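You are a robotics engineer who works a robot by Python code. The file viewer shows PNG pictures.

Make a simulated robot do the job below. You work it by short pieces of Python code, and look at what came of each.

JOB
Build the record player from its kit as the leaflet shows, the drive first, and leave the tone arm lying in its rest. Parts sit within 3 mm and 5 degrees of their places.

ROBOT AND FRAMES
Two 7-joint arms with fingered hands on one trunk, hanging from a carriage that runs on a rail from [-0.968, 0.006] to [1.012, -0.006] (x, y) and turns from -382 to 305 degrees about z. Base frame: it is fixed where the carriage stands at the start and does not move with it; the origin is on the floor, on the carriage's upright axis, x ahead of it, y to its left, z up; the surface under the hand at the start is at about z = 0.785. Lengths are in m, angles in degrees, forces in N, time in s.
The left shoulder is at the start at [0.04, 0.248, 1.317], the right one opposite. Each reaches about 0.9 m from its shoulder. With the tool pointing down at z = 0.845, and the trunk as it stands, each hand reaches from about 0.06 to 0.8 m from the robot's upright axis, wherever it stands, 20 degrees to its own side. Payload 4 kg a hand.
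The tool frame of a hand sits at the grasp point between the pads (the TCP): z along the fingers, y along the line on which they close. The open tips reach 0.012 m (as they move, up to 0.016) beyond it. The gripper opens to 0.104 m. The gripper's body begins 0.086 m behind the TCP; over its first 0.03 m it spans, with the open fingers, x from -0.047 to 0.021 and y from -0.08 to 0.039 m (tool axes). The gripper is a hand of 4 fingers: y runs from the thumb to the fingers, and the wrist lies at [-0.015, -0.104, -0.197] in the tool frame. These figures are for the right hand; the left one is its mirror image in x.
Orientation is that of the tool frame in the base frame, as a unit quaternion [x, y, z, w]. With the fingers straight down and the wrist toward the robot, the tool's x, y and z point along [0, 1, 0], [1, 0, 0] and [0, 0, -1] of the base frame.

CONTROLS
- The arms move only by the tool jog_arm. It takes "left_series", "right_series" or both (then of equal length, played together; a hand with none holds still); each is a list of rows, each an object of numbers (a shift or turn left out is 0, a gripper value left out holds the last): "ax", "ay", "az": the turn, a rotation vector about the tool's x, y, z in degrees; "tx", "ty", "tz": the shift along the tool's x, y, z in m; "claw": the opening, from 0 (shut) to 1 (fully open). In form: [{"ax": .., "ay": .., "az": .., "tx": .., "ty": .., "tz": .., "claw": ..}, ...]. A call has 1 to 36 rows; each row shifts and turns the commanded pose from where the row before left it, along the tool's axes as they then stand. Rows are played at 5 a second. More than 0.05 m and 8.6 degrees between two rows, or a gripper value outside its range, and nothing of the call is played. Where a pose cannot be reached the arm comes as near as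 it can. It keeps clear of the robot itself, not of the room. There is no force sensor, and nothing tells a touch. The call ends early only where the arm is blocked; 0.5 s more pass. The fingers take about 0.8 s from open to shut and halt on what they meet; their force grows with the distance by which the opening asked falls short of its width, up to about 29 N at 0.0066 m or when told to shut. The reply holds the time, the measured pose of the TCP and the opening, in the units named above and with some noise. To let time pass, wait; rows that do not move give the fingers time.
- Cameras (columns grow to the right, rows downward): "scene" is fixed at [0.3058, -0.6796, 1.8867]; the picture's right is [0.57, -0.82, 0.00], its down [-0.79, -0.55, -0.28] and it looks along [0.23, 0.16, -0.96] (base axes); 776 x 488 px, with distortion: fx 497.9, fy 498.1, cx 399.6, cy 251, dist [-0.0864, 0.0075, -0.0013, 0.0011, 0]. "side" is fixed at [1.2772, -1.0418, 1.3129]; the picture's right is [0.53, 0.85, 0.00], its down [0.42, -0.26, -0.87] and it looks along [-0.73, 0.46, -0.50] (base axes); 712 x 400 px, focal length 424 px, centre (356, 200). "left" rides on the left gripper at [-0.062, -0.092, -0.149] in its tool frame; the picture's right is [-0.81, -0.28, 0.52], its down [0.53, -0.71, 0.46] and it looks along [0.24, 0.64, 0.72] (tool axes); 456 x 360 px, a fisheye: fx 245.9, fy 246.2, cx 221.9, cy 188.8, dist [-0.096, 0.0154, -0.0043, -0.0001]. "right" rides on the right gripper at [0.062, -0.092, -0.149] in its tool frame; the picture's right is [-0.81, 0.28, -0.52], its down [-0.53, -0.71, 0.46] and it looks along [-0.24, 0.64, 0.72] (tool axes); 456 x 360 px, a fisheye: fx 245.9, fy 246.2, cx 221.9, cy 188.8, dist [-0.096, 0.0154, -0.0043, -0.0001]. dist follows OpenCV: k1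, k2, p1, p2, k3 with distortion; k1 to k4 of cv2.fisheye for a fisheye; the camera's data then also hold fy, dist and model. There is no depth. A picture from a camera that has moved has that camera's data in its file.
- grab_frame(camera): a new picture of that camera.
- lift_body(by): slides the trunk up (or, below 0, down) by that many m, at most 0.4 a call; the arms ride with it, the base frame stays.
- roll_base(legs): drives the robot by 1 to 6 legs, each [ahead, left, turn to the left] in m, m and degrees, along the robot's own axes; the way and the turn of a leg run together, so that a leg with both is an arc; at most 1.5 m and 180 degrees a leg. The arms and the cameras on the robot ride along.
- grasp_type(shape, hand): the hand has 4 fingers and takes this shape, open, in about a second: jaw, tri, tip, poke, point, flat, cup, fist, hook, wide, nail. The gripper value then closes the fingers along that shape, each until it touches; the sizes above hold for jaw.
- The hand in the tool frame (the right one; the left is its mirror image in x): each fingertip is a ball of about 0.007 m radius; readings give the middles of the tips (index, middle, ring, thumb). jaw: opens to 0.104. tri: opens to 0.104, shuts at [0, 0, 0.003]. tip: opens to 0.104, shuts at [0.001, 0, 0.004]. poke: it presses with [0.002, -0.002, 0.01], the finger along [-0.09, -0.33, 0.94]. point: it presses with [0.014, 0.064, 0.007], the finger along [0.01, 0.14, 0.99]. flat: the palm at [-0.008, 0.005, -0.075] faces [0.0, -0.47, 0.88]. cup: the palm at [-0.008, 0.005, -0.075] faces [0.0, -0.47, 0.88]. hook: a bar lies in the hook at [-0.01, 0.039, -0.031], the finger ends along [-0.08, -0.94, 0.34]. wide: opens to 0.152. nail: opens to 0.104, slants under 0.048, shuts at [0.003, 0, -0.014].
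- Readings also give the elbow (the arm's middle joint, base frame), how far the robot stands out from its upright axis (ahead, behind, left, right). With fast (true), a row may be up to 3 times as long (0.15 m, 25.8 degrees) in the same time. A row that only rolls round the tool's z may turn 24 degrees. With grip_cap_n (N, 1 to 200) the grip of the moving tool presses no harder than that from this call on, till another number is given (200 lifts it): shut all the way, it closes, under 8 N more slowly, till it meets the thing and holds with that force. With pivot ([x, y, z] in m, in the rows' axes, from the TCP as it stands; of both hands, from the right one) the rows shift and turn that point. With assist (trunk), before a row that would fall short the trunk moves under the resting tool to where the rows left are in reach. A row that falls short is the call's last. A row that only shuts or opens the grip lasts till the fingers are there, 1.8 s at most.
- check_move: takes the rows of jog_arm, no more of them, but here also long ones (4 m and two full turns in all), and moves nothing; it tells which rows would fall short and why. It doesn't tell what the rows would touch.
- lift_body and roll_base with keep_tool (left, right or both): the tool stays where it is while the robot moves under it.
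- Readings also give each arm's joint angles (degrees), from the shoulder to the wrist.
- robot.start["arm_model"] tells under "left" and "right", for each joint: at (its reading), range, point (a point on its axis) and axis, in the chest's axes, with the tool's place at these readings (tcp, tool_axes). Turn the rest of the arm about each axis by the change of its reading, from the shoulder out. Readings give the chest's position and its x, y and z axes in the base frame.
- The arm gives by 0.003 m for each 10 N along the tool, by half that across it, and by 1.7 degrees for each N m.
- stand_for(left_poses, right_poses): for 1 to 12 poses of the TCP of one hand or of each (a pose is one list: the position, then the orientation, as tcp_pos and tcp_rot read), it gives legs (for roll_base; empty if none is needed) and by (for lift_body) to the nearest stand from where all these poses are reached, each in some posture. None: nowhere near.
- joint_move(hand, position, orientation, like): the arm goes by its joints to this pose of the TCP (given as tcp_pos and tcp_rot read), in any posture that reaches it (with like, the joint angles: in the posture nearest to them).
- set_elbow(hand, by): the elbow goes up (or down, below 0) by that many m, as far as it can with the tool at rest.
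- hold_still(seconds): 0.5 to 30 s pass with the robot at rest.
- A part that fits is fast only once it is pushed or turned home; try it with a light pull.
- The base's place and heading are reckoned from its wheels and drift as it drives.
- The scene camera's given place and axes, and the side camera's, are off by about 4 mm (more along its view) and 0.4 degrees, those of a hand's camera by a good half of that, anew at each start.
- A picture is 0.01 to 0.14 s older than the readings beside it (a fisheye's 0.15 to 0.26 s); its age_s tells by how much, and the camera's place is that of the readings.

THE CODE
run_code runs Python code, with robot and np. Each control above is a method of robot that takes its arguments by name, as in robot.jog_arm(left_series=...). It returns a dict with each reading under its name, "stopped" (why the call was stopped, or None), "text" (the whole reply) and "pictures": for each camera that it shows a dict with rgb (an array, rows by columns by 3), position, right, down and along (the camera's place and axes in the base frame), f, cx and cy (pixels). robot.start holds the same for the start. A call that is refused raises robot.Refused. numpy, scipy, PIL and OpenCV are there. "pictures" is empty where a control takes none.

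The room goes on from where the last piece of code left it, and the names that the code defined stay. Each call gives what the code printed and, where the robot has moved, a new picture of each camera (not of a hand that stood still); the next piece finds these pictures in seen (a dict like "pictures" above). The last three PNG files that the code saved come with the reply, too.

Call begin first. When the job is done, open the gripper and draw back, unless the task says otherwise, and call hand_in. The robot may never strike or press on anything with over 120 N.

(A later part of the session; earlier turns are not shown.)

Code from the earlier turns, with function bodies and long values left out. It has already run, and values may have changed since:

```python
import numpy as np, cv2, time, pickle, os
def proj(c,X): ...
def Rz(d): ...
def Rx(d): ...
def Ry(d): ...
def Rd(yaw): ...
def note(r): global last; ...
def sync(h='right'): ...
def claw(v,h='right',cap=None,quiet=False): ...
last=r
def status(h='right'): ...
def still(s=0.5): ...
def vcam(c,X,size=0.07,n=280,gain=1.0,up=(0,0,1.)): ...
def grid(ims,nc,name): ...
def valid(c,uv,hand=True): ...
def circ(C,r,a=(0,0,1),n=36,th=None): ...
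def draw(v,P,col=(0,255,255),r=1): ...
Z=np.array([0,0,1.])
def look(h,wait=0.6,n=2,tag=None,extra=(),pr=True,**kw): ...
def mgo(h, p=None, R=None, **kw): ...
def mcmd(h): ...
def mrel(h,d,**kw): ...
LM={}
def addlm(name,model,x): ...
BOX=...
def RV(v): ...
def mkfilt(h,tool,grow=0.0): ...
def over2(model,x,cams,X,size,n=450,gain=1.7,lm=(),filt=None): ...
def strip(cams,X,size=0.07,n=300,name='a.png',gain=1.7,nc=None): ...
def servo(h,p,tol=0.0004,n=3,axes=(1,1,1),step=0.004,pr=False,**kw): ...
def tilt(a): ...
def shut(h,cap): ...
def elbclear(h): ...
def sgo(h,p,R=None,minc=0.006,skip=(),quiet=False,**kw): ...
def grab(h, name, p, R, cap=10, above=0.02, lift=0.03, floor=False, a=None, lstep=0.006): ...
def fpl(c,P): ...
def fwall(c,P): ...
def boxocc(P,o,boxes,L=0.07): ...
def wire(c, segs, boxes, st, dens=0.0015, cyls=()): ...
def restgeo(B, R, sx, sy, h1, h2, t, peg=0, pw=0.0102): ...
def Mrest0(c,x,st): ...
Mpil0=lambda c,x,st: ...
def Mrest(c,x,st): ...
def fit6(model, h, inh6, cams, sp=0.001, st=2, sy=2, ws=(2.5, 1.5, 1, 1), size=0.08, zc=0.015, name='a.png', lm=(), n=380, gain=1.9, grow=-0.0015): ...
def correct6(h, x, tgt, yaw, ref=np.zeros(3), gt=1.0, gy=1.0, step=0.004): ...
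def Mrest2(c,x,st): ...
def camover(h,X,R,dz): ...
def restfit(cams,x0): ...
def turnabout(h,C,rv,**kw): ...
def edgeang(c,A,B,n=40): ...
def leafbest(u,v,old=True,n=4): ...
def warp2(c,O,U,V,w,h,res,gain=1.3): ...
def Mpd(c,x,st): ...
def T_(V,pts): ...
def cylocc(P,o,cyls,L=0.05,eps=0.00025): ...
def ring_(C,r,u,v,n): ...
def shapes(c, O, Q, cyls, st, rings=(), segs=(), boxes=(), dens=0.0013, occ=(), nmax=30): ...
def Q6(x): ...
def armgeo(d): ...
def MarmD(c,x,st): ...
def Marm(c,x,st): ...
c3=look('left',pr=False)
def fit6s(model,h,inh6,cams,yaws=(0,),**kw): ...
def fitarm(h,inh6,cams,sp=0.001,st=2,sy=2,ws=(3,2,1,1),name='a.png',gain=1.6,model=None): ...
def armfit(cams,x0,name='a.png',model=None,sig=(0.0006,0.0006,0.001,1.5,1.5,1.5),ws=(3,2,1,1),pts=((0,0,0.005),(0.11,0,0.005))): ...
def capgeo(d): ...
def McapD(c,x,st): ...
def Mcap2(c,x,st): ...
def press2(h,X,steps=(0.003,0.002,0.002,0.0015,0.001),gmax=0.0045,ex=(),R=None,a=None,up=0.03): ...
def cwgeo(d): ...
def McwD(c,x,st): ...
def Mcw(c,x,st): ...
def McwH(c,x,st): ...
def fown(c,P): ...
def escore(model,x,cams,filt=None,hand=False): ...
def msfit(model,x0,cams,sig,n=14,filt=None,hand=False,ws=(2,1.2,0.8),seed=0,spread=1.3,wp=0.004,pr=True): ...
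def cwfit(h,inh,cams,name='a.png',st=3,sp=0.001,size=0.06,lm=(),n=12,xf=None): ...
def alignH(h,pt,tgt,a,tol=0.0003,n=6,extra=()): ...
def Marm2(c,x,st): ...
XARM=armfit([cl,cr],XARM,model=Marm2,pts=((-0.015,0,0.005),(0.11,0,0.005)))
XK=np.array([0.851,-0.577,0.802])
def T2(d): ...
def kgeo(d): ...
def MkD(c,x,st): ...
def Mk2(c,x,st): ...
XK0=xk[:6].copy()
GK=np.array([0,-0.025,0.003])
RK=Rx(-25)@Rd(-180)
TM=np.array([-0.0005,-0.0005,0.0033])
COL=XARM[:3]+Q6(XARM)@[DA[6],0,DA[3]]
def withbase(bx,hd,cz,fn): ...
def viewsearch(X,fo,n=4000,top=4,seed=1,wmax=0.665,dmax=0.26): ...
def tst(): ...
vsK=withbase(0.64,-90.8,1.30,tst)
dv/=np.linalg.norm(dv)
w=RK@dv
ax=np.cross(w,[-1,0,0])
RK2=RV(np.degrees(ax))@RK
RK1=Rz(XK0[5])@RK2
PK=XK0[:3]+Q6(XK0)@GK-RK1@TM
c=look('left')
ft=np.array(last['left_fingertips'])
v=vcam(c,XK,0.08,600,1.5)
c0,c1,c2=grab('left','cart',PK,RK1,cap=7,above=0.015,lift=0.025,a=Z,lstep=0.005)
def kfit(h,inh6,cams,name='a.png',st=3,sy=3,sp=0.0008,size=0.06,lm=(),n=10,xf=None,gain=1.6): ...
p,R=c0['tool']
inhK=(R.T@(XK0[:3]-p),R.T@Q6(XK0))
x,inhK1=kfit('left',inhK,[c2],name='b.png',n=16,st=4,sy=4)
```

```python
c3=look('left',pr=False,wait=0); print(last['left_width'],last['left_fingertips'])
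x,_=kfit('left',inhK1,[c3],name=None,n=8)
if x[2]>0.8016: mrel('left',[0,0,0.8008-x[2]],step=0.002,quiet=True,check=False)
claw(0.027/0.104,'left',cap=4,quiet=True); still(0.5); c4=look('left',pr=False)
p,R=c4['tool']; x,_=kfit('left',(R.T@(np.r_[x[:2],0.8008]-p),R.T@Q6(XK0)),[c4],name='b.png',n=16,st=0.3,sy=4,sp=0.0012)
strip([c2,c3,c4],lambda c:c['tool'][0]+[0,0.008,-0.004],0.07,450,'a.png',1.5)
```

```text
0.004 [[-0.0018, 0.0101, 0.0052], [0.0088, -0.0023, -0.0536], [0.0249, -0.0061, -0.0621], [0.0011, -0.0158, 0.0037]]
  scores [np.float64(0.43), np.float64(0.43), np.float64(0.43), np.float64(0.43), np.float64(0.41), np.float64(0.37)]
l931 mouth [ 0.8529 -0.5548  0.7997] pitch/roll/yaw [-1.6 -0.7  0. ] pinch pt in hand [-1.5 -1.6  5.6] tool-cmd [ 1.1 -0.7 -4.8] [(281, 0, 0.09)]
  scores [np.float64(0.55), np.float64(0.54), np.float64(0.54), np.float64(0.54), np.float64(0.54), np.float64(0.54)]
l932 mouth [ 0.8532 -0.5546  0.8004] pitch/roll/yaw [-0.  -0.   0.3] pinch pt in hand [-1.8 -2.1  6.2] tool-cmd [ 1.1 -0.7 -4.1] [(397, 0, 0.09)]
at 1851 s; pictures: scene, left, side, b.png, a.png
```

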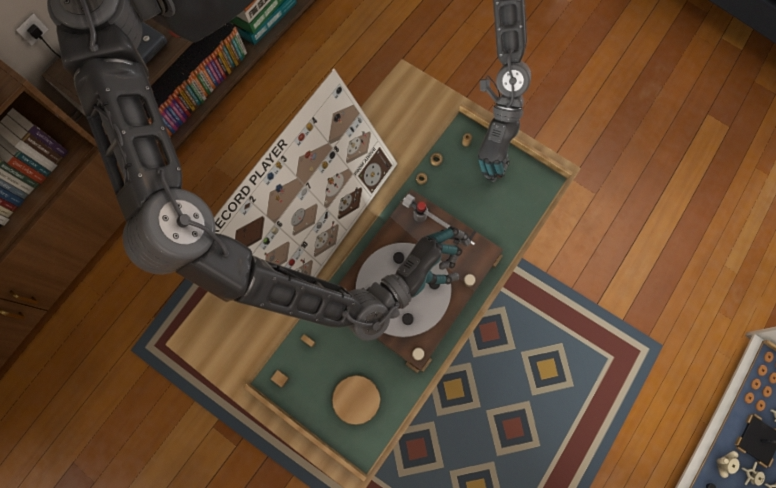

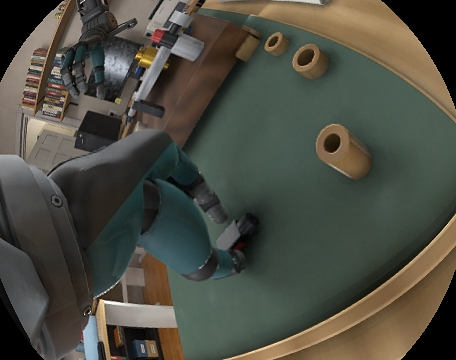

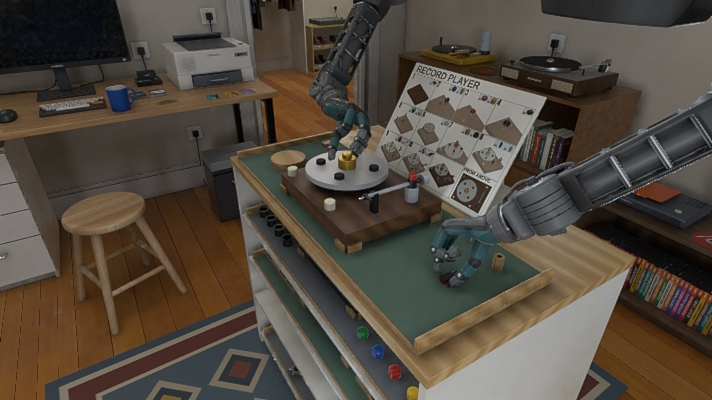

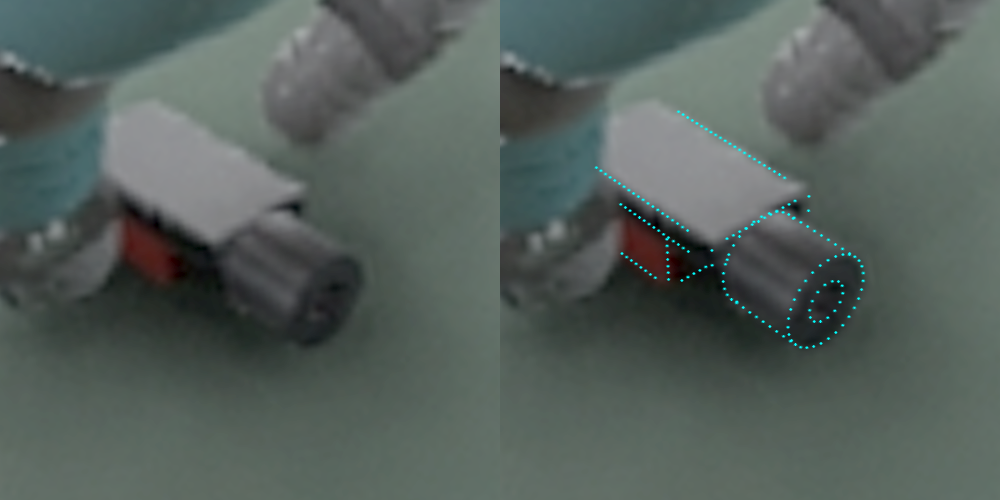

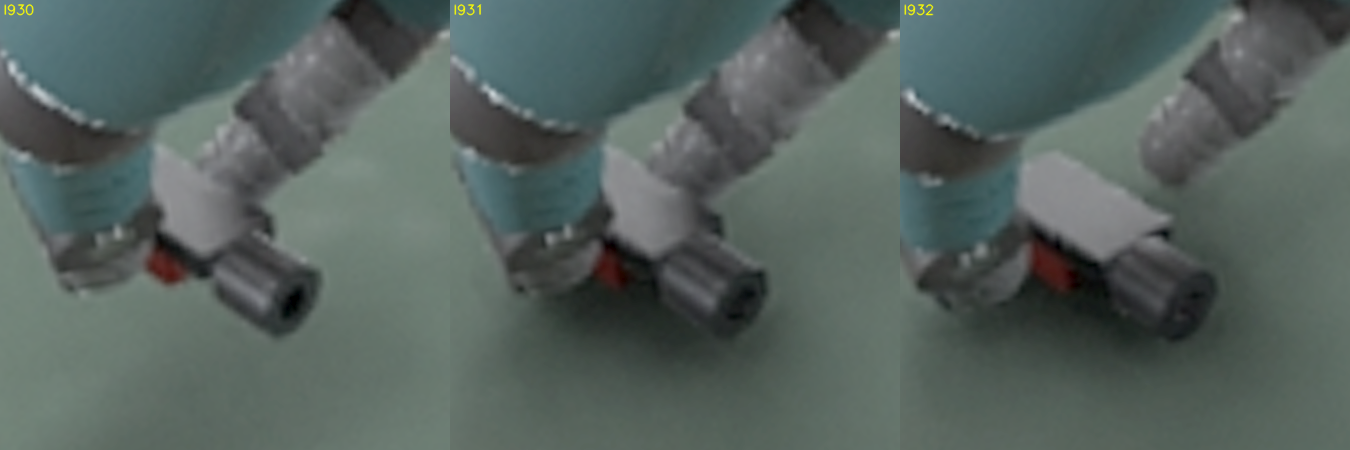

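```python
XK1=x.copy(); XK1[2]=0.8006; addlm('cart',Mk2,XK1)
RK1=mcmd('left')[1]; TM2=np.array([0.0,-0.0012,0.0036]); PK=XK1[:3]+Q6(XK1)@GK-RK1@TM2; print(PK)
c=servo('left',PK+0.001*Z,tol=0.0005,n=3); e0=c['tool'][0]-c['cmd'][0]
for i in range(4):
    mrel('left',[0,0,-0.001],step=0.002,quiet=True,check=False); c=look('left',pr=False); g=c['tool'][0]-c['cmd'][0]-e0; ft=np.array(last['left_fingertips'])
    print('z %.4f'%c['tool'][0][2],(g*1e3).round(1),[(c['tool'][0]+c['tool'][1]@ft[j]).round(4) for j in (0,3)])
    if g[2]>0.0009 or c['tool'][0][2]<PK[2]-0.0013: break
c0=c; LM.pop('cart'); shut('left',8); c1=look('left',pr=False,wait=0)
mrel('left',[0,0,0.02],step=0.004,quiet=True); c2=look('left',pr=False); print(last['left_width'],last['left_fingertips'])
p,R=c0['tool']; inhK=(R.T@(XK1[:3]-p),R.T@Q6(XK1))
x,inhK1=kfit('left',inhK,[c2],name='b.png',n=16,st=4,sy=4)
strip([c0,c1,c2],lambda c:c['tool'][0]+[0,0.008,-0.004],0.07,450,'a.png',1.5)
```

```text
[ 0.8523 -0.5781  0.8069]
l935 servo err [-0.69 -0.19  0.35] (455, 0, 0.09)
z 0.8085 [ 0.4 -0.1  1.2] [array([ 0.8306, -0.58  ,  0.8061]), array([ 0.8731, -0.5801,  0.8048])]
shut 0.0083 [[-0.0016, 0.0083, 0.0043], [0.0092, -0.0028, -0.0563], [0.0252, -0.005, -0.064], [0.0013, -0.0172, 0.0027]]
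0.0087 [[-0.0006, 0.0107, 0.0036], [0.0097, -0.0029, -0.0554], [0.0251, -0.0053, -0.063], [-0.0003, -0.0168, 0.0031]]
  scores [np.float64(0.57), np.float64(0.57), np.float64(0.57), np.float64(0.57), np.float64(0.57), np.float64(0.56)]
l938 mouth [ 0.8529 -0.5548  0.8192] pitch/roll/yaw [-0.7 -1.3  1.7] pinch pt in hand [-0.1 -1.9  4.8] tool-cmd [ 0.6 -0.8 -3.3] [(407, 0, 0.09)]
at 1859 s; pictures: scene, left, side, b.png, a.png
```

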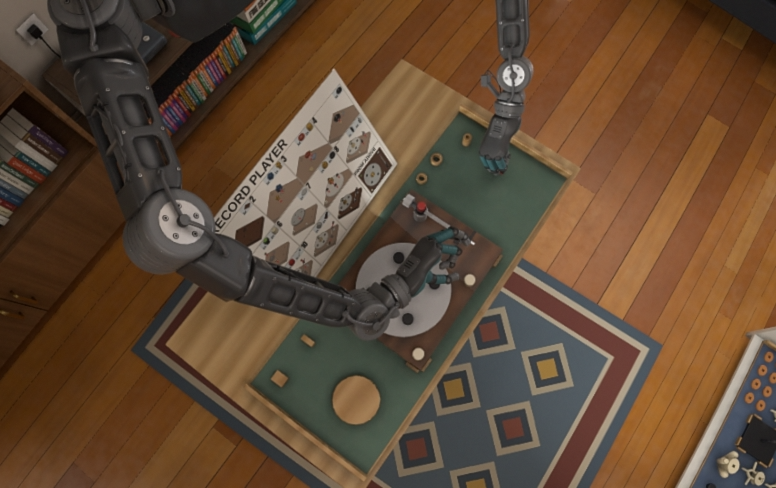

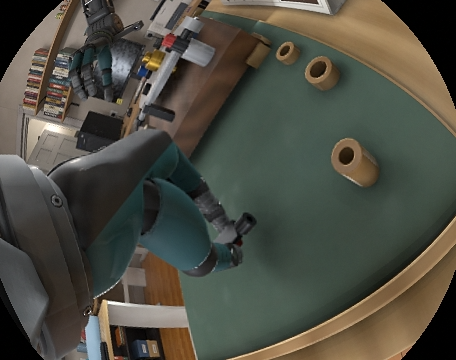

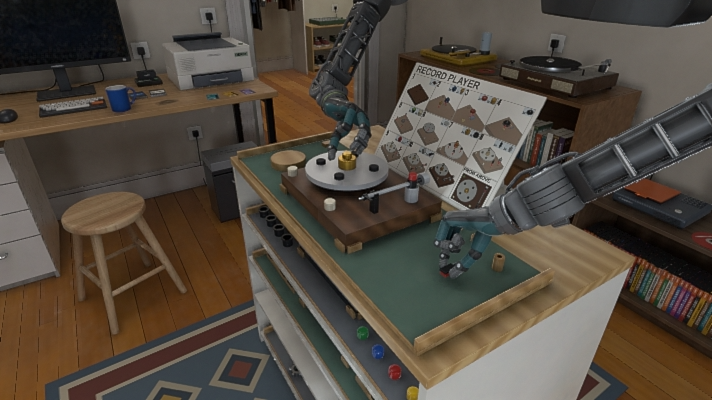

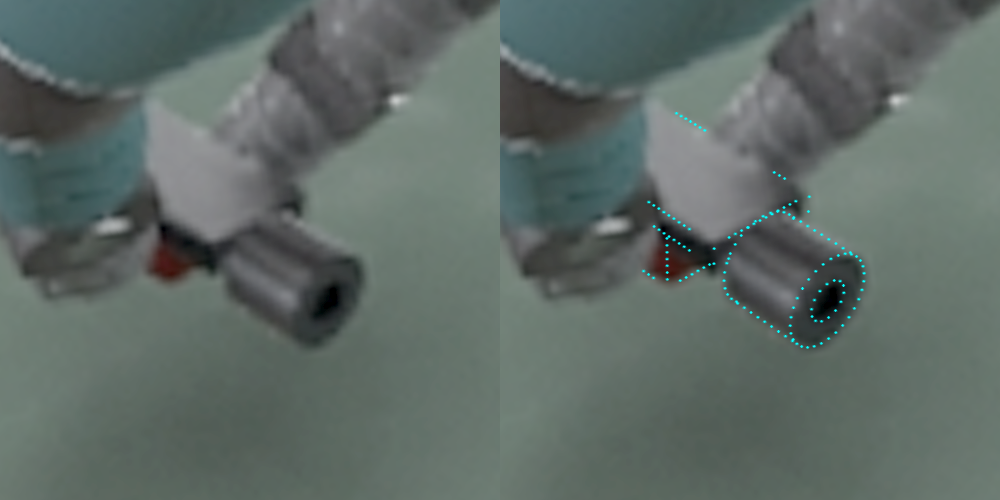

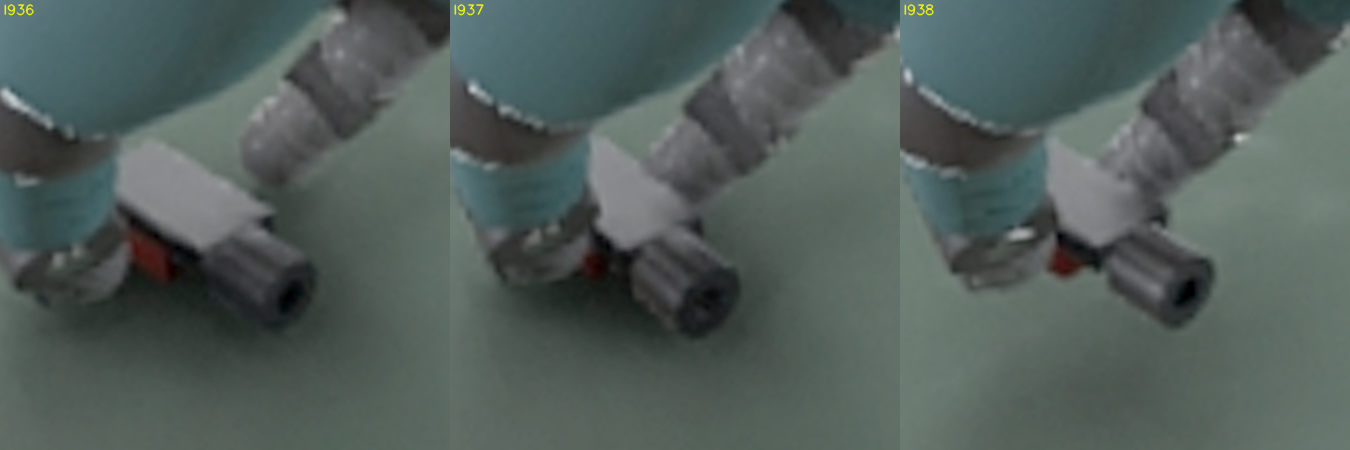

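```python
mrel('left',[0,0,-0.0155],step=0.004,quiet=True,check=False); ca=look('left',pr=False); xa_,_=kfit('left',inhK1,[ca],name=None,n=8)
claw(0,'left',cap=14,quiet=True); still(1.0); cb=look('left',pr=False); print(last['left_width'],last['left_fingertips']); xb_,ib=kfit('left',inhK1,[cb],name=None,n=10)
still(3.0); cc=look('left',pr=False); print(last['left_width'],last['left_fingertips']); xc_,inhK2=kfit('left',ib,[cc],name='b.png',n=10)
strip([ca,cb,cc],lambda c:c['tool'][0]+[0,0.008,-0.004],0.07,450,'a.png',1.5)
```

```text
scores [np.float64(0.46), np.float64(0.46), np.float64(0.33), np.float64(0.33), np.float64(0.32), np.float64(0.29)]
l939 mouth [ 0.8546 -0.5561  0.8042] pitch/roll/yaw [-1.  -2.5 -0.8] pinch pt in hand [ 0.5 -2.6  4.9] tool-cmd [ 0.5 -1.6 -2.8] [(387, 0, 0.09)]
0.0066 [[-0.0012, 0.0103, 0.0039], [0.0092, -0.0026, -0.0585], [0.0244, -0.0037, -0.0645], [0.002, -0.0163, 0.0042]]
  scores [np.float64(0.3), np.float64(0.3), np.float64(0.29), np.float64(0.28), np.float64(0.28), np.float64(0.28)]
l940 mouth [ 0.8531 -0.556   0.8052] pitch/roll/yaw [ 0.8 -4.8  1. ] pinch pt in hand [ 0.5 -1.7  4.6] tool-cmd [ 0.5 -1.6 -2.8] [(391, 0, 0.09)]
0.0066 [[-0.0012, 0.0103, 0.0039], [0.0092, -0.0026, -0.0585], [0.0244, -0.0037, -0.0645], [0.001, -0.0159, 0.0042]]
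  scores [np.float64(0.49), np.float64(0.48), np.float64(0.46), np.float64(0.37), np.float64(0.36), np.float64(0.36)]
l941 mouth [ 0.8555 -0.5558  0.804 ] pitch/roll/yaw [-1.3 -2.9 -2. ] pinch pt in hand [ 0.1 -2.9  4.9] tool-cmd [ 0.6 -1.6 -2.8] [(390, 0, 0.09)]
at 1867 s; pictures: scene, left, side, b.png, a.png
```

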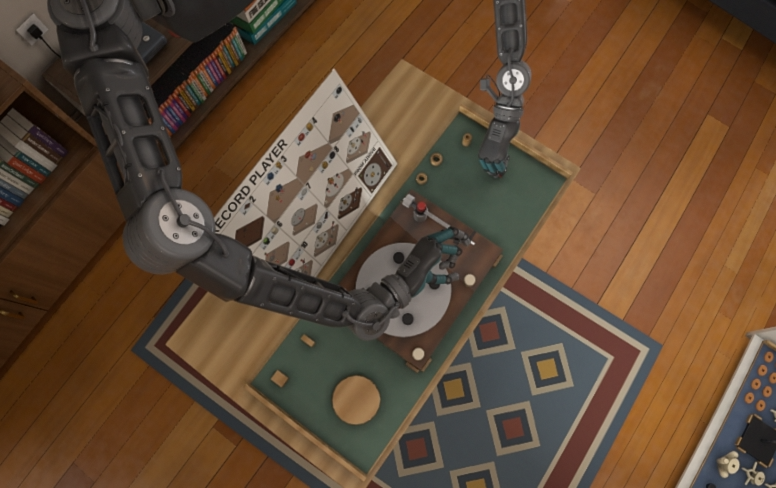

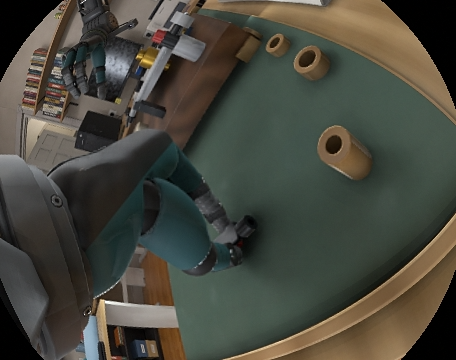

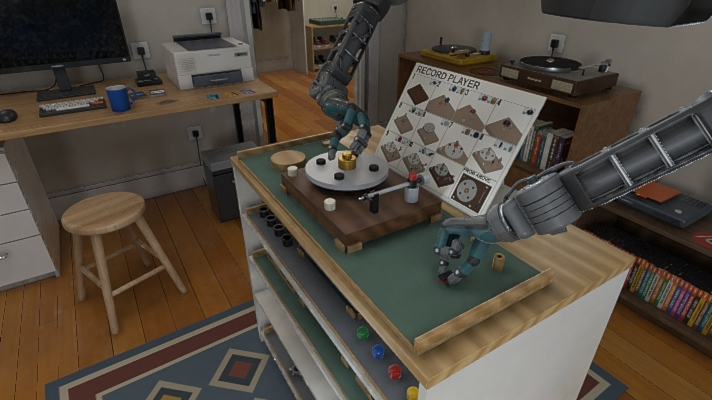

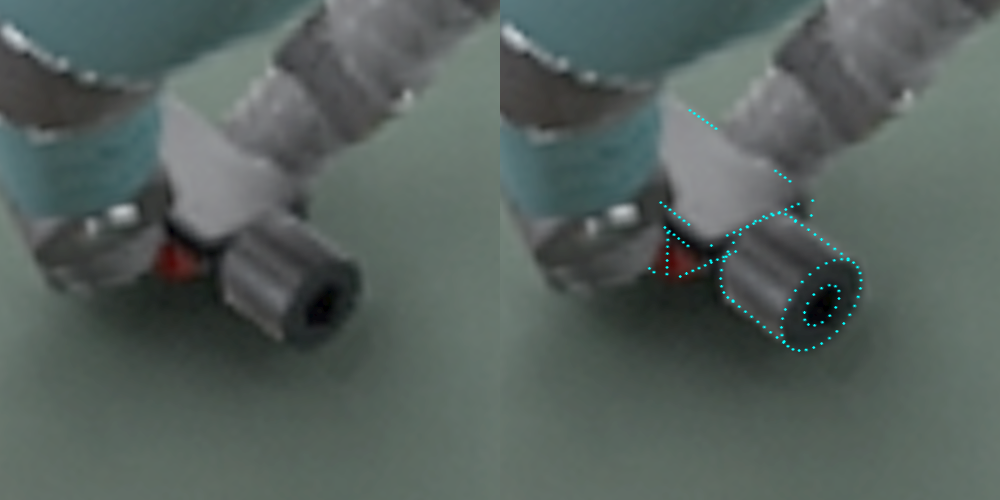

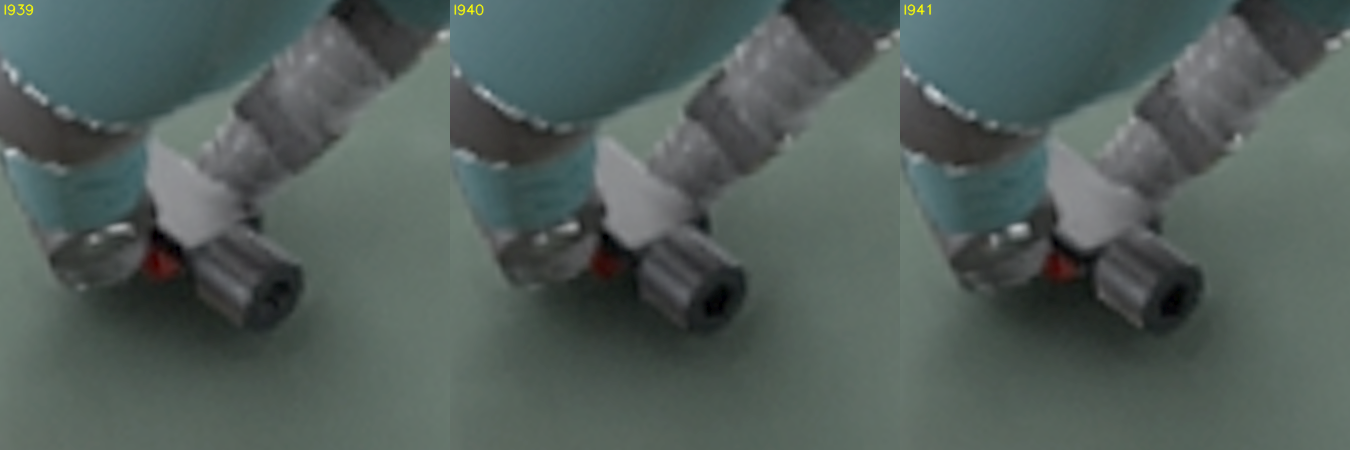

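```python
mrel('left',[0,0,-0.003],step=0.001,quiet=True,check=False); still(0.5)
claw(0.018/0.104,'left',cap=3,quiet=True); claw(0.027/0.104,'left',cap=4,quiet=True); still(0.5); mrel('left',[0,0,0.012],step=0.004,quiet=True,check=False); c4=look('left',pr=False)
p,R=c4['tool']; x,_=kfit('left',(R.T@(np.r_[xc_[:2],0.8006]-p),R.T@Rz(xc_[5])),[c4],name='b.png',n=16,st=0.3,sy=4,sp=0.0012)
XK1=x.copy(); XK1[3:5]=0; XK1[2]=0.8006; addlm('cart',Mk2,XK1)
RK1=Rz(XK1[5])@Ry(-1.5)@RK; TM2=np.array([0.0,-0.0025,0.0036]); PK=XK1[:3]+Q6(XK1)@GK-RK1@TM2; print(PK)
mgo('left',PK+0.012*Z,RK1,step=0.004,astep=2,quiet=True)
c=look('left',pr=False); mrel('left',PK+0.004*Z-c['tool'][0],step=0.003,quiet=True,check=False)
c=servo('left',PK+0.0035*Z,tol=0.0005,n=3); e0=c['tool'][0]-c['cmd'][0]
for i in range(5):
    mrel('left',[0,0,-0.001],step=0.002,quiet=True,check=False); c=look('left',pr=False); g=c['tool'][0]-c['cmd'][0]-e0; ft=np.array(last['left_fingertips'])
    print('z %.4f'%c['tool'][0][2],(g*1e3).round(1),[(c['tool'][0]+c['tool'][1]@ft[j]).round(4) for j in (0,3)])
    if g[2]>0.0011 or c['tool'][0][2]<PK[2]-0.001: break
strip([c4,c],lambda c:c['tool'][0]+[0,0.008,-0.004],0.07,450,'a.png',1.5)
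```

```text
scores [np.float64(0.55), np.float64(0.55), np.float64(0.55), np.float64(0.54), np.float64(0.54), np.float64(0.54)]
l942 mouth [ 0.8556 -0.5556  0.8014] pitch/roll/yaw [-0.1  0.  -1.8] pinch pt in hand [-4.4 -3.7 14.4] tool-cmd [ 0.5 -1.4 -4.3] [(383, 0, 0.09)]
[ 0.8523 -0.579   0.8068]
l946 servo err [ 0.6  -0.1   0.55] (471, 0, 0.09)
z 0.8096 [-0.1 -0.  -0.2] [array([ 0.8322, -0.5806,  0.8053]), array([ 0.8741, -0.5813,  0.8077])]
z 0.8084 [-0.6  0.6 -0.5] [array([ 0.8317, -0.5799,  0.8041]), array([ 0.8736, -0.5806,  0.8065])]
z 0.8084 [-0.4  0.7  0.5] [array([ 0.8319, -0.5799,  0.804 ]), array([ 0.8738, -0.5806,  0.8065])]
z 0.8080 [-0.6  0.5  1.2] [array([ 0.8317, -0.5801,  0.8037]), array([ 0.8736, -0.5807,  0.8061])]
at 1881 s; pictures: scene, left, side, b.png, a.png
```

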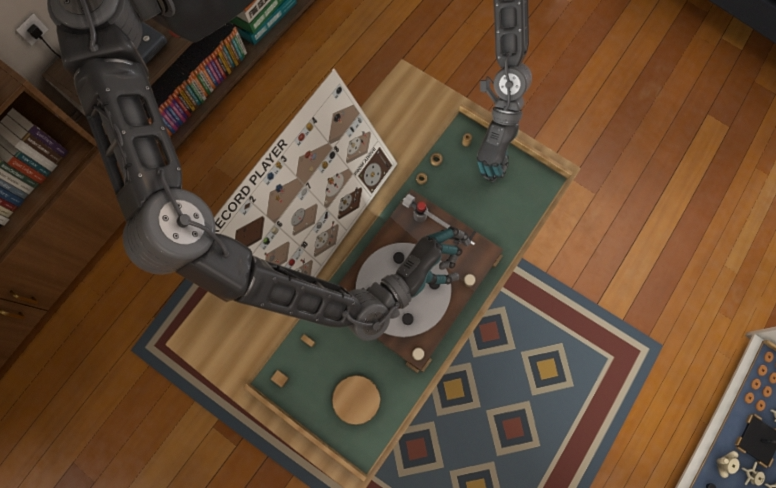

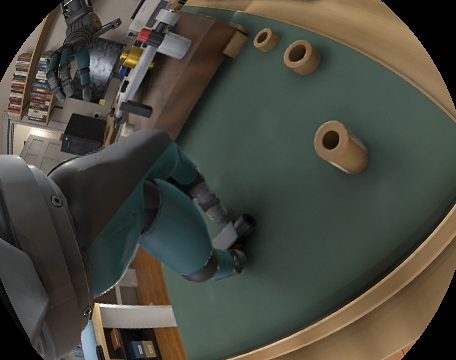

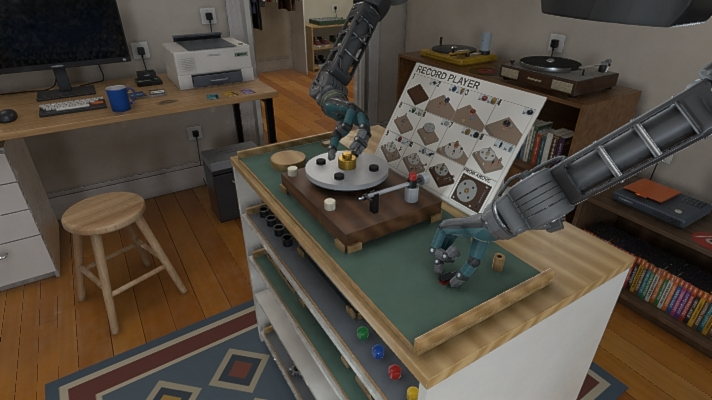

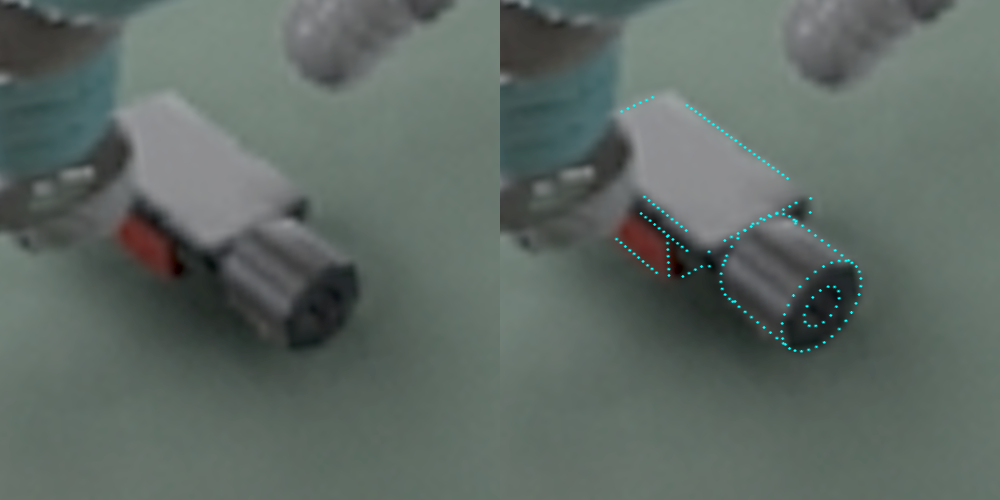

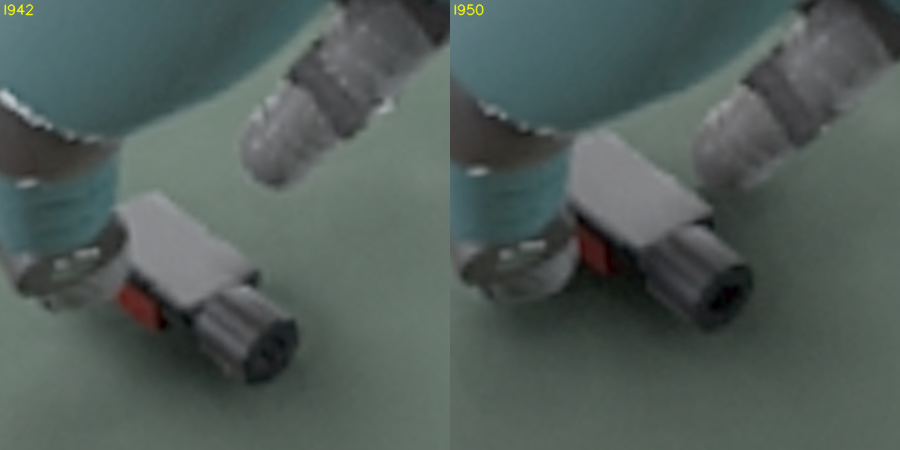

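```python
mrel('left',[0,0,0.001],step=0.001,quiet=True,check=False)
turnabout('left',np.array([0.8317,-0.58,0.804+0.004]),[0,2.3,0],astep=1.2); c=look('left',pr=False); e0=c['tool'][0]-c['cmd'][0]
for i in range(3):
    mrel('left',[0,0,-0.0007],step=0.002,quiet=True,check=False); c=look('left',pr=False); g=c['tool'][0]-c['cmd'][0]-e0; ft=np.array(last['left_fingertips'])
    print('z %.4f'%c['tool'][0][2],(g*1e3).round(1),[(c['tool'][0]+c['tool'][1]@ft[j]).round(4) for j in (0,3)])
    if g[2]>0.0006: break
c0=c; LM.pop('cart'); shut('left',8); c1=look('left',pr=False,wait=0)
mrel('left',[0,0,0.006],step=0.002,quiet=True,check=False); c2=look('left',pr=False); print(last['left_width'],last['left_fingertips'])
p,R=c0['tool']; inhK=(R.T@(XK1[:3]-p),R.T@Q6(XK1))
x,inhK1=kfit('left',inhK,[c2],name=None,n=16,st=3,sy=4)
still(5); c3=look('left',pr=False); print(last['left_width'],last['left_fingertips']); x,inhK2=kfit('left',inhK1,[c3],name='b.png',n=12,st=3,sy=3)
strip([c1,c2,c3],lambda c:c['tool'][0]+[0,0.008,-0.004],0.07,450,'a.png',1.5)
```

```text
z 0.8074 [-0.8 -0.3  0.8] [array([ 0.8319, -0.5793,  0.8037]), array([ 0.8736, -0.58  ,  0.804 ])]
shut 0.0102 [[-0.0012, 0.0117, 0.0037], [0.0082, -0.003, -0.0556], [0.0248, -0.0059, -0.0639], [0.0, -0.0156, 0.0032]]
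0.0104 [[-0.0012, 0.0117, 0.0037], [0.0091, -0.0026, -0.0544], [0.0253, -0.0049, -0.0629], [-0.0001, -0.0161, 0.0032]]
  scores [np.float64(0.55), np.float64(0.54), np.float64(0.54), np.float64(0.53), np.float64(0.53), np.float64(0.53)]
l954 mouth [ 0.8551 -0.5555  0.8051] pitch/roll/yaw [-1.2 -1.4 -1.9] pinch pt in hand [ 0.7 -2.3  3.8] tool-cmd [ 0.2 -1.2 -4.1] [(391, 0, 0.09)]
0.0104 [[-0.0012, 0.0117, 0.0037], [0.0091, -0.0026, -0.0544], [0.0253, -0.0049, -0.0629], [-0.0001, -0.0161, 0.0032]]
  scores [np.float64(0.56), np.float64(0.55), np.float64(0.55), np.float64(0.55), np.float64(0.54), np.float64(0.54)]
l955 mouth [ 0.8551 -0.5555  0.8052] pitch/roll/yaw [-1.4 -1.6 -1.5] pinch pt in hand [ 0.8 -2.4  3.7] tool-cmd [ 0.2 -1.3 -4.1] [(383, 0, 0.09)]
at 1894 s; pictures: scene, left, side, b.png, a.png
```

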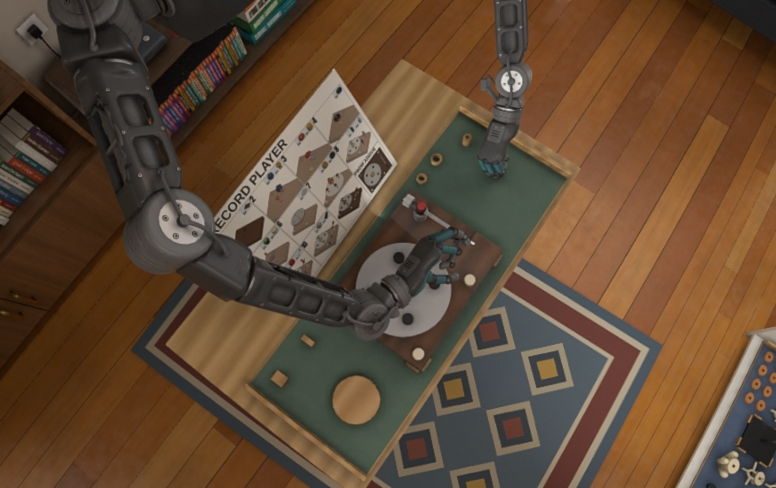

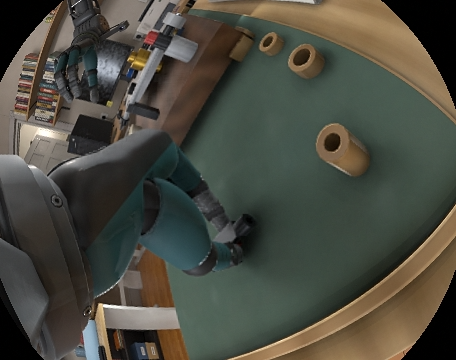

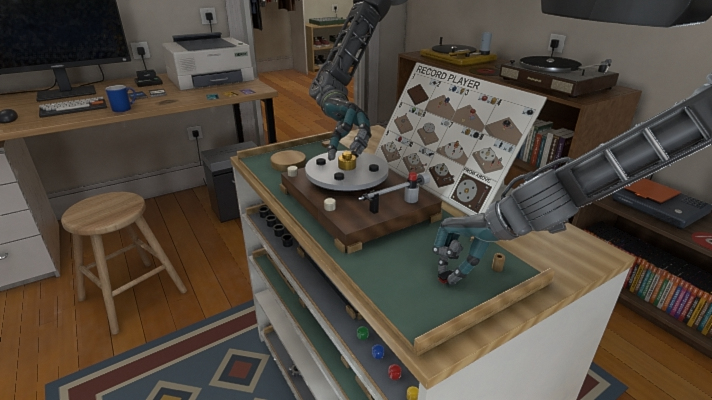

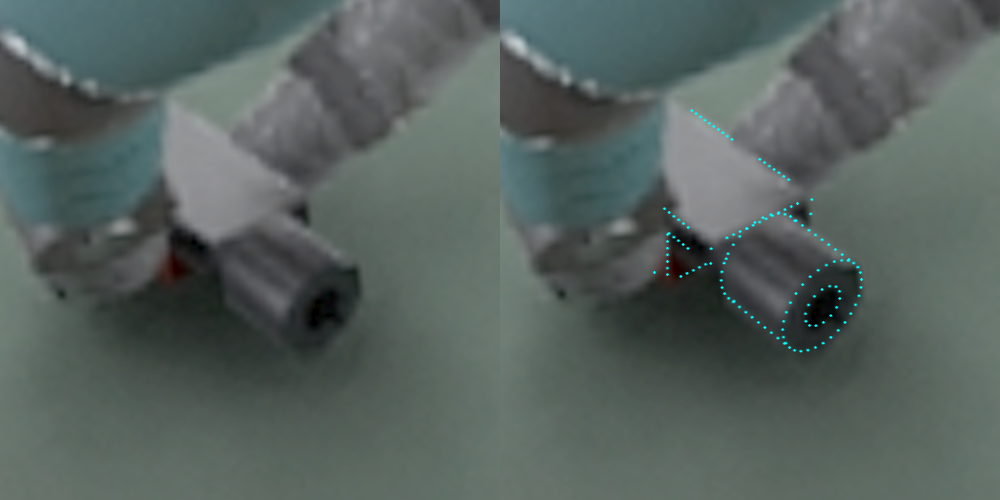

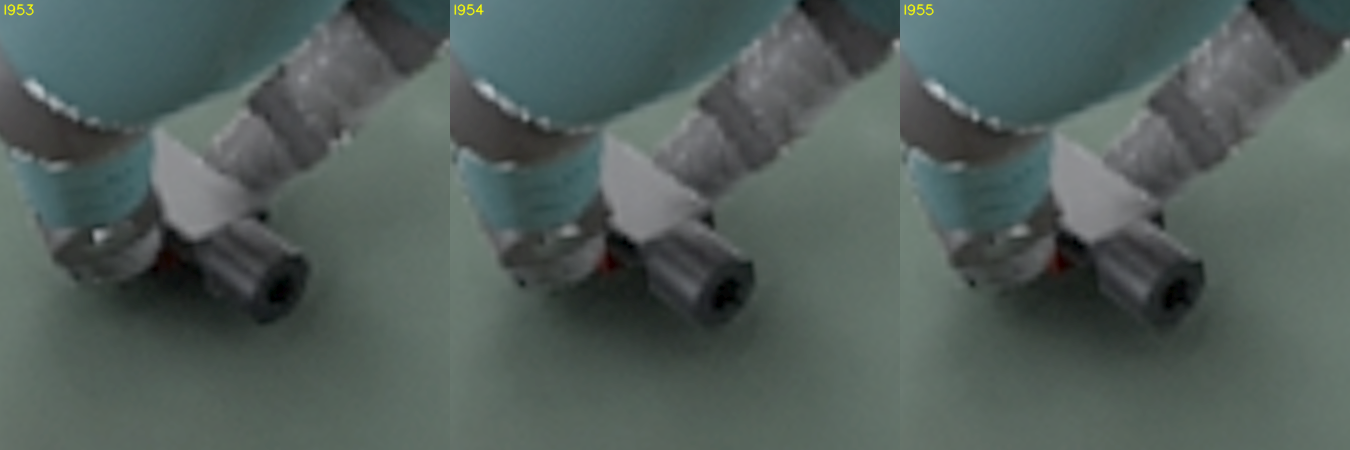

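```python
claw(0,'left',cap=13,quiet=True); still(1.0); cb=look('left',pr=False); print(last['left_width'],last['left_fingertips']); xb_,ib=kfit('left',inhK2,[cb],name=None,n=10)
still(6.0); cc=look('left',pr=False); print(last['left_width'],last['left_fingertips']); xc_,inhK3=kfit('left',ib,[cc],name=None,n=10)
strip([c3,cb,cc],lambda c:c['tool'][0]+[0,0.008,-0.004],0.07,450,'a.png',1.5)
```

```text
0.0095 [[-0.0012, 0.0117, 0.0037], [0.0084, -0.0032, -0.058], [0.0246, -0.0034, -0.0658], [0.0006, -0.0156, 0.0031]]
  scores [np.float64(0.52), np.float64(0.51), np.float64(0.51), np.float64(0.51), np.float64(0.51), np.float64(0.5)]
l956 mouth [ 0.8551 -0.5554  0.8054] pitch/roll/yaw [-1.3 -2.3 -1.7] pinch pt in hand [ 0.8 -2.3  3.4] tool-cmd [ 0.2 -1.3 -4.1] [(393, 0, 0.09)]
0.0099 [[-0.0012, 0.0117, 0.0037], [0.0084, -0.0032, -0.058], [0.0246, -0.0044, -0.066], [0.0006, -0.0148, 0.0034]]
  scores [np.float64(0.52), np.float64(0.52), np.float64(0.52), np.float64(0.52), np.float64(0.52), np.float64(0.52)]
l957 mouth [ 0.8557 -0.5554  0.806 ] pitch/roll/yaw [-1.1 -3.6 -3. ] pinch pt in hand [ 1.  -2.3  3.1] tool-cmd [ 0.1 -1.3 -4.1] [(387, 0, 0.09)]
at 1903 s; pictures: scene, side, a.png
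```

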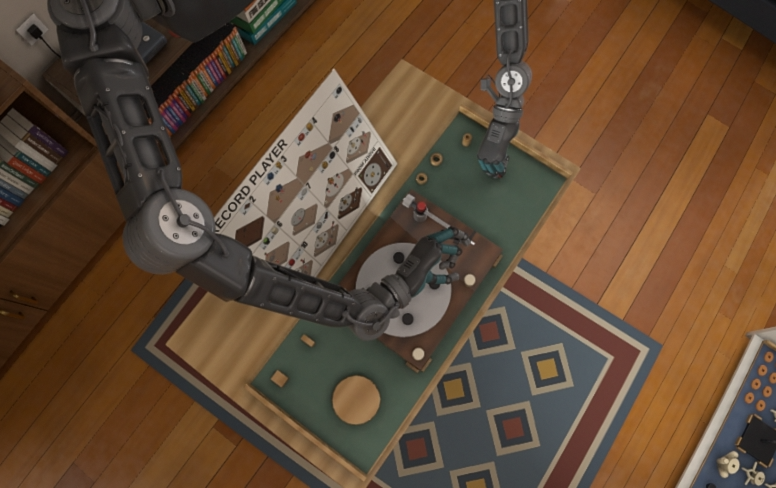

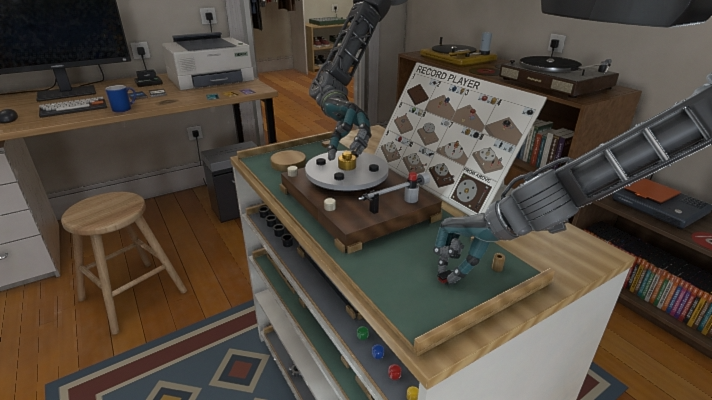

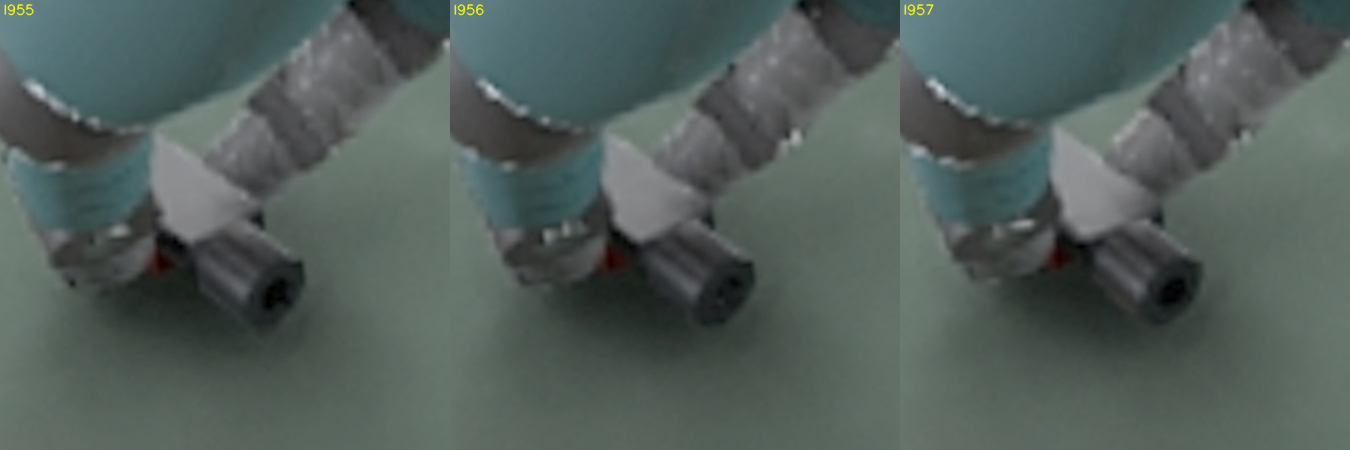

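```python
claw(0,'left',cap=6,quiet=True); mrel('left',[0,0,0.004],step=0.002,quiet=True,check=False); BOX.pop('cart',None)
mrel('right',[-0.02,-0.01,0.07],step=0.025)
r=note(robot.roll_base(legs=[[0.0,-0.07,0.0]],keep_tool='left')); print(r['stopped'],last['robot x, y, heading']); sync('right')
r=note(robot.lift_body(by=float(1.30-last['chest position'][2]),keep_tool='left')); print(r['stopped'],last['chest position']); sync('right'); status('left'); status('right')
VK=vsK[0]
sgo('right',VK[0]+[-0.01,0.01,0.06],VK[1],step=0.03); sgo('right',VK[0],VK[1],step=0.02); print(elbclear('right'))
cl=look('left'); cr=look('right',wait=0)
x,inhK4=kfit('left',inhK3,[cl],name=None,n=10)
XARM2=armfit([cr,cl],XARM,model=Marm2,pts=((0.12,0,0.005),))
```

```text
R t 1905.1 pos [ 0.5519 -0.6363  1.03  ] err [-0.8  1.7 -0.3] rot [-0.   0.1  0.1] w 0.0566 q [84, 43, -124, 71, 31, 51, 6] chz 1.3439 elbz 1.3041 clr 0.250 
None [0.6401, -0.0, -90.8]
None [0.6392, -0.0033, 1.3031]
L t 1908.9 pos [ 0.8504 -0.5784  0.8155] err [-1.4 -1.1 -4.3] rot [-0.  -0.4  0.4] w 0.01 q [74, 47, -117, 80, -34, 19, 65] chz 1.3031 elbz 1.2281 clr 0.291 
R t 1908.9 pos [ 0.4804 -0.6369  0.9874] err [0. 0. 0.] rot [0. 0. 0.] w 0.0566 q [84, 43, -123, 70, 31, 52, 5] chz 1.3031 elbz 1.2596 clr 0.237 
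R t 1911.8 pos [ 0.5392 -0.768   0.9494] err [ 0.1 -1.2 -0.8] rot [ 0.2 -0.1  0.3] w 0.0566 q [84, 20, -124, 52, 45, 16, 34] chz 1.3031 elbz 1.2537 clr 0.220 
R t 1913.0 pos [ 0.5494 -0.7766  0.8873] err [ 0.3  0.2 -2.9] rot [0.  0.1 0.3] w 0.0566 q [74, 10, -126, 32, 43, 23, 37] chz 1.3031 elbz 1.1945 clr 0.177 
0.17512587072704786
l958 tool [ 0.8502 -0.5781  0.8164] -cmd [-1.68 -1.29 -3.47] [-0.12 -0.32  0.22] -avg [ 0.15 -0.32  0.44] q (393, 0, 0.09)
r959 tool [ 0.5492 -0.7755  0.8874] -cmd [ 0.18  0.89 -2.8 ] [0.07 0.05 0.09] -avg [ 0.03  0.45 -0.27] q (195, 0, 0.11)
  scores [np.float64(0.52), np.float64(0.52), np.float64(0.52), np.float64(0.51), np.float64(0.51), np.float64(0.5)]
l958 mouth [ 0.8539 -0.5552  0.8103] pitch/roll/yaw [-1.1 -4.2 -1.7] pinch pt in hand [ 0.6 -2.8  3.2] tool-cmd [-1.7 -1.3 -3.5] [(393, 0, 0.09)]
  fit n [132, 199] med 0.29
arm [ 0.6419 -0.496   0.8729] [ -0.23   0.37 -91.04] tube at rest [ 0.6401 -0.5959  0.882 ]
at 1914 s; pictures: scene, right, left, side, a.png
```

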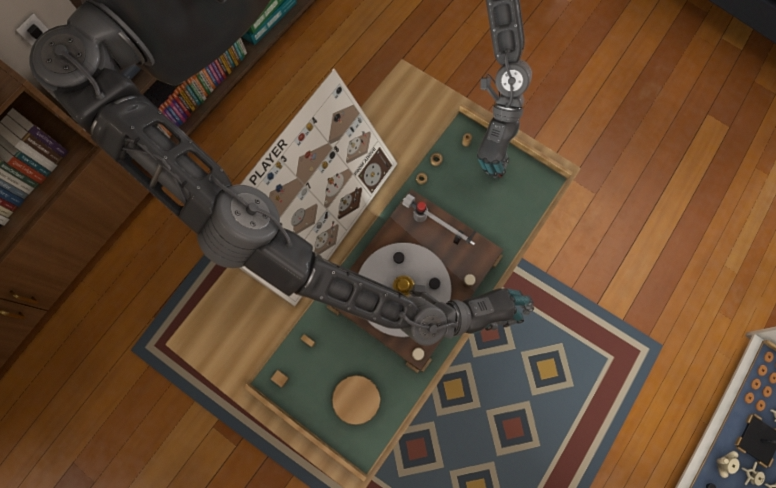

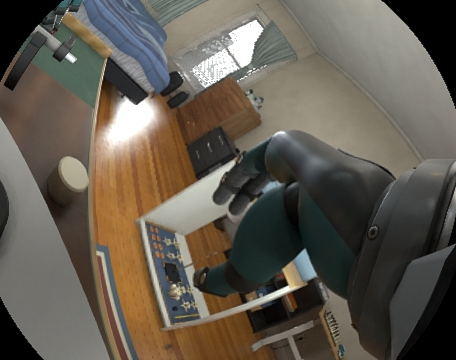

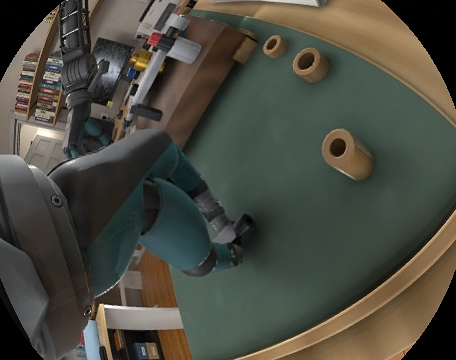

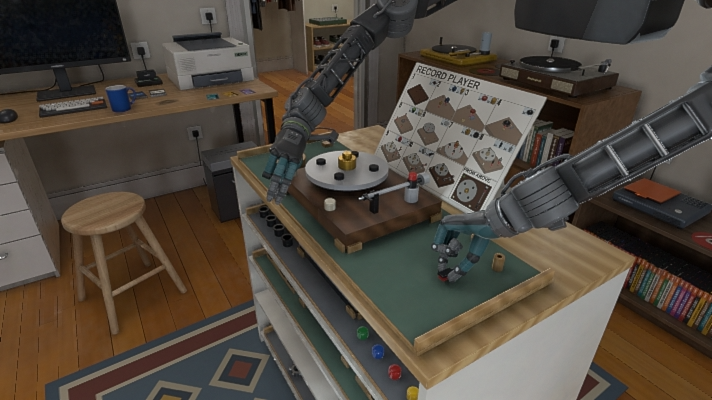

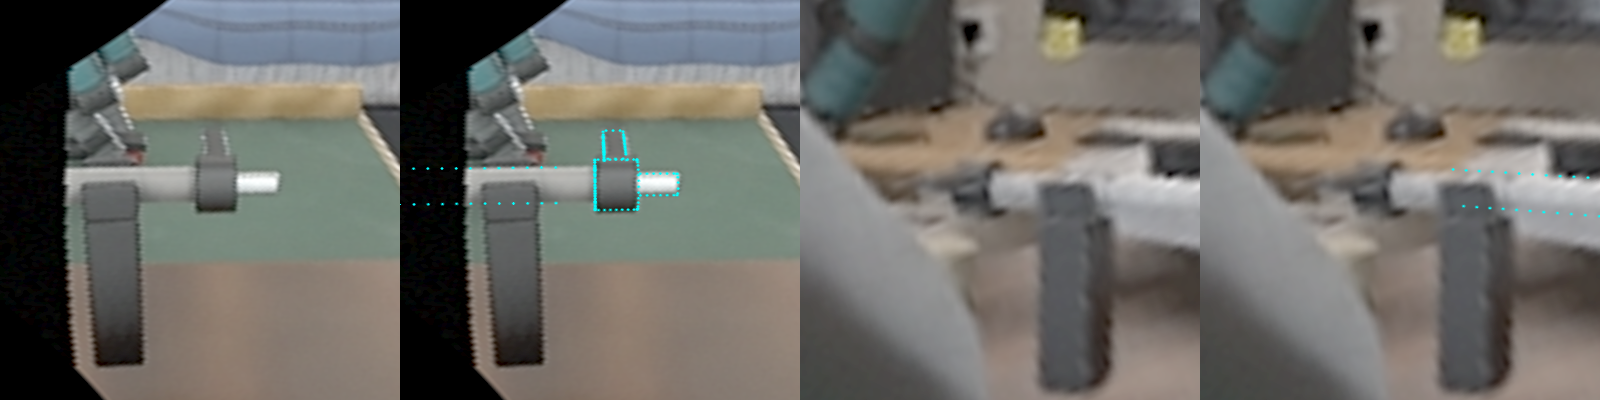

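```python
TIP=COL+[0,-0.009,0]; RKF=inhK4[1].T.copy(); PKP=TIP+[0,-0.009,0]-RKF@inhK4[0]; print(PKP,RKF)
mgo('left',np.r_[mcmd('left')[0][:2],0.865],step=0.012,quiet=True)
sgo('left',PKP+[0.085,0.0,0.012],RKF,step=0.025); sgo('left',PKP+[0,0,0.004],RKF,step=0.015); print(elbclear('left'))
exK=[(TIP+[0,-0.02,0],0.014),(TIP+[0,-0.04,0],0.014)]
cl=look('left',pr=False,extra=exK); cr=look('right',wait=0,pr=False,extra=exK)
def armlm(c): return Marm2(c,XARM,None)
x,inhK5=kfit('left',inhK4,[cl,cr],n=12,lm=(armlm,),size=0.075)
```

```text
[ 0.639  -0.6654  0.8874] [[ 0.0352 -0.9967 -0.0731]
 [-0.9119 -0.0021 -0.4103]
 [ 0.4088  0.0811 -0.909 ]]
L t 1916.6 pos [ 0.7231 -0.668   0.896 ] err [-0.9 -2.1 -3.4] rot [-0.1 -0.3  0.2] w 0.0101 q [83, 27, -118, 66, -31, 22, 80] chz 1.3031 elbz 1.2524 clr 0.315 
L t 1918.2 pos [ 0.6375 -0.6681  0.8865] err [-1.5 -2.2 -4.9] rot [-0.4 -0.3  0.4] w 0.0101 q [83, 15, -121, 60, -30, 18, 86] chz 1.3031 elbz 1.2467 clr 0.291 
0.28513351714789986
  scores [np.float64(0.45), np.float64(0.45), np.float64(0.44), np.float64(0.44), np.float64(0.44), np.float64(0.42)]
l960 mouth [ 0.6389 -0.6454  0.8793] pitch/roll/yaw [-0.1  1.5  1.5] pinch pt in hand [ 0.4 -2.8  4.6] tool-cmd [-1.9 -2.7 -4.8] [(527, 0, 0.09), (180, 0, 0.11)]
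at 1919 s; pictures: scene, left, side, a.png
```

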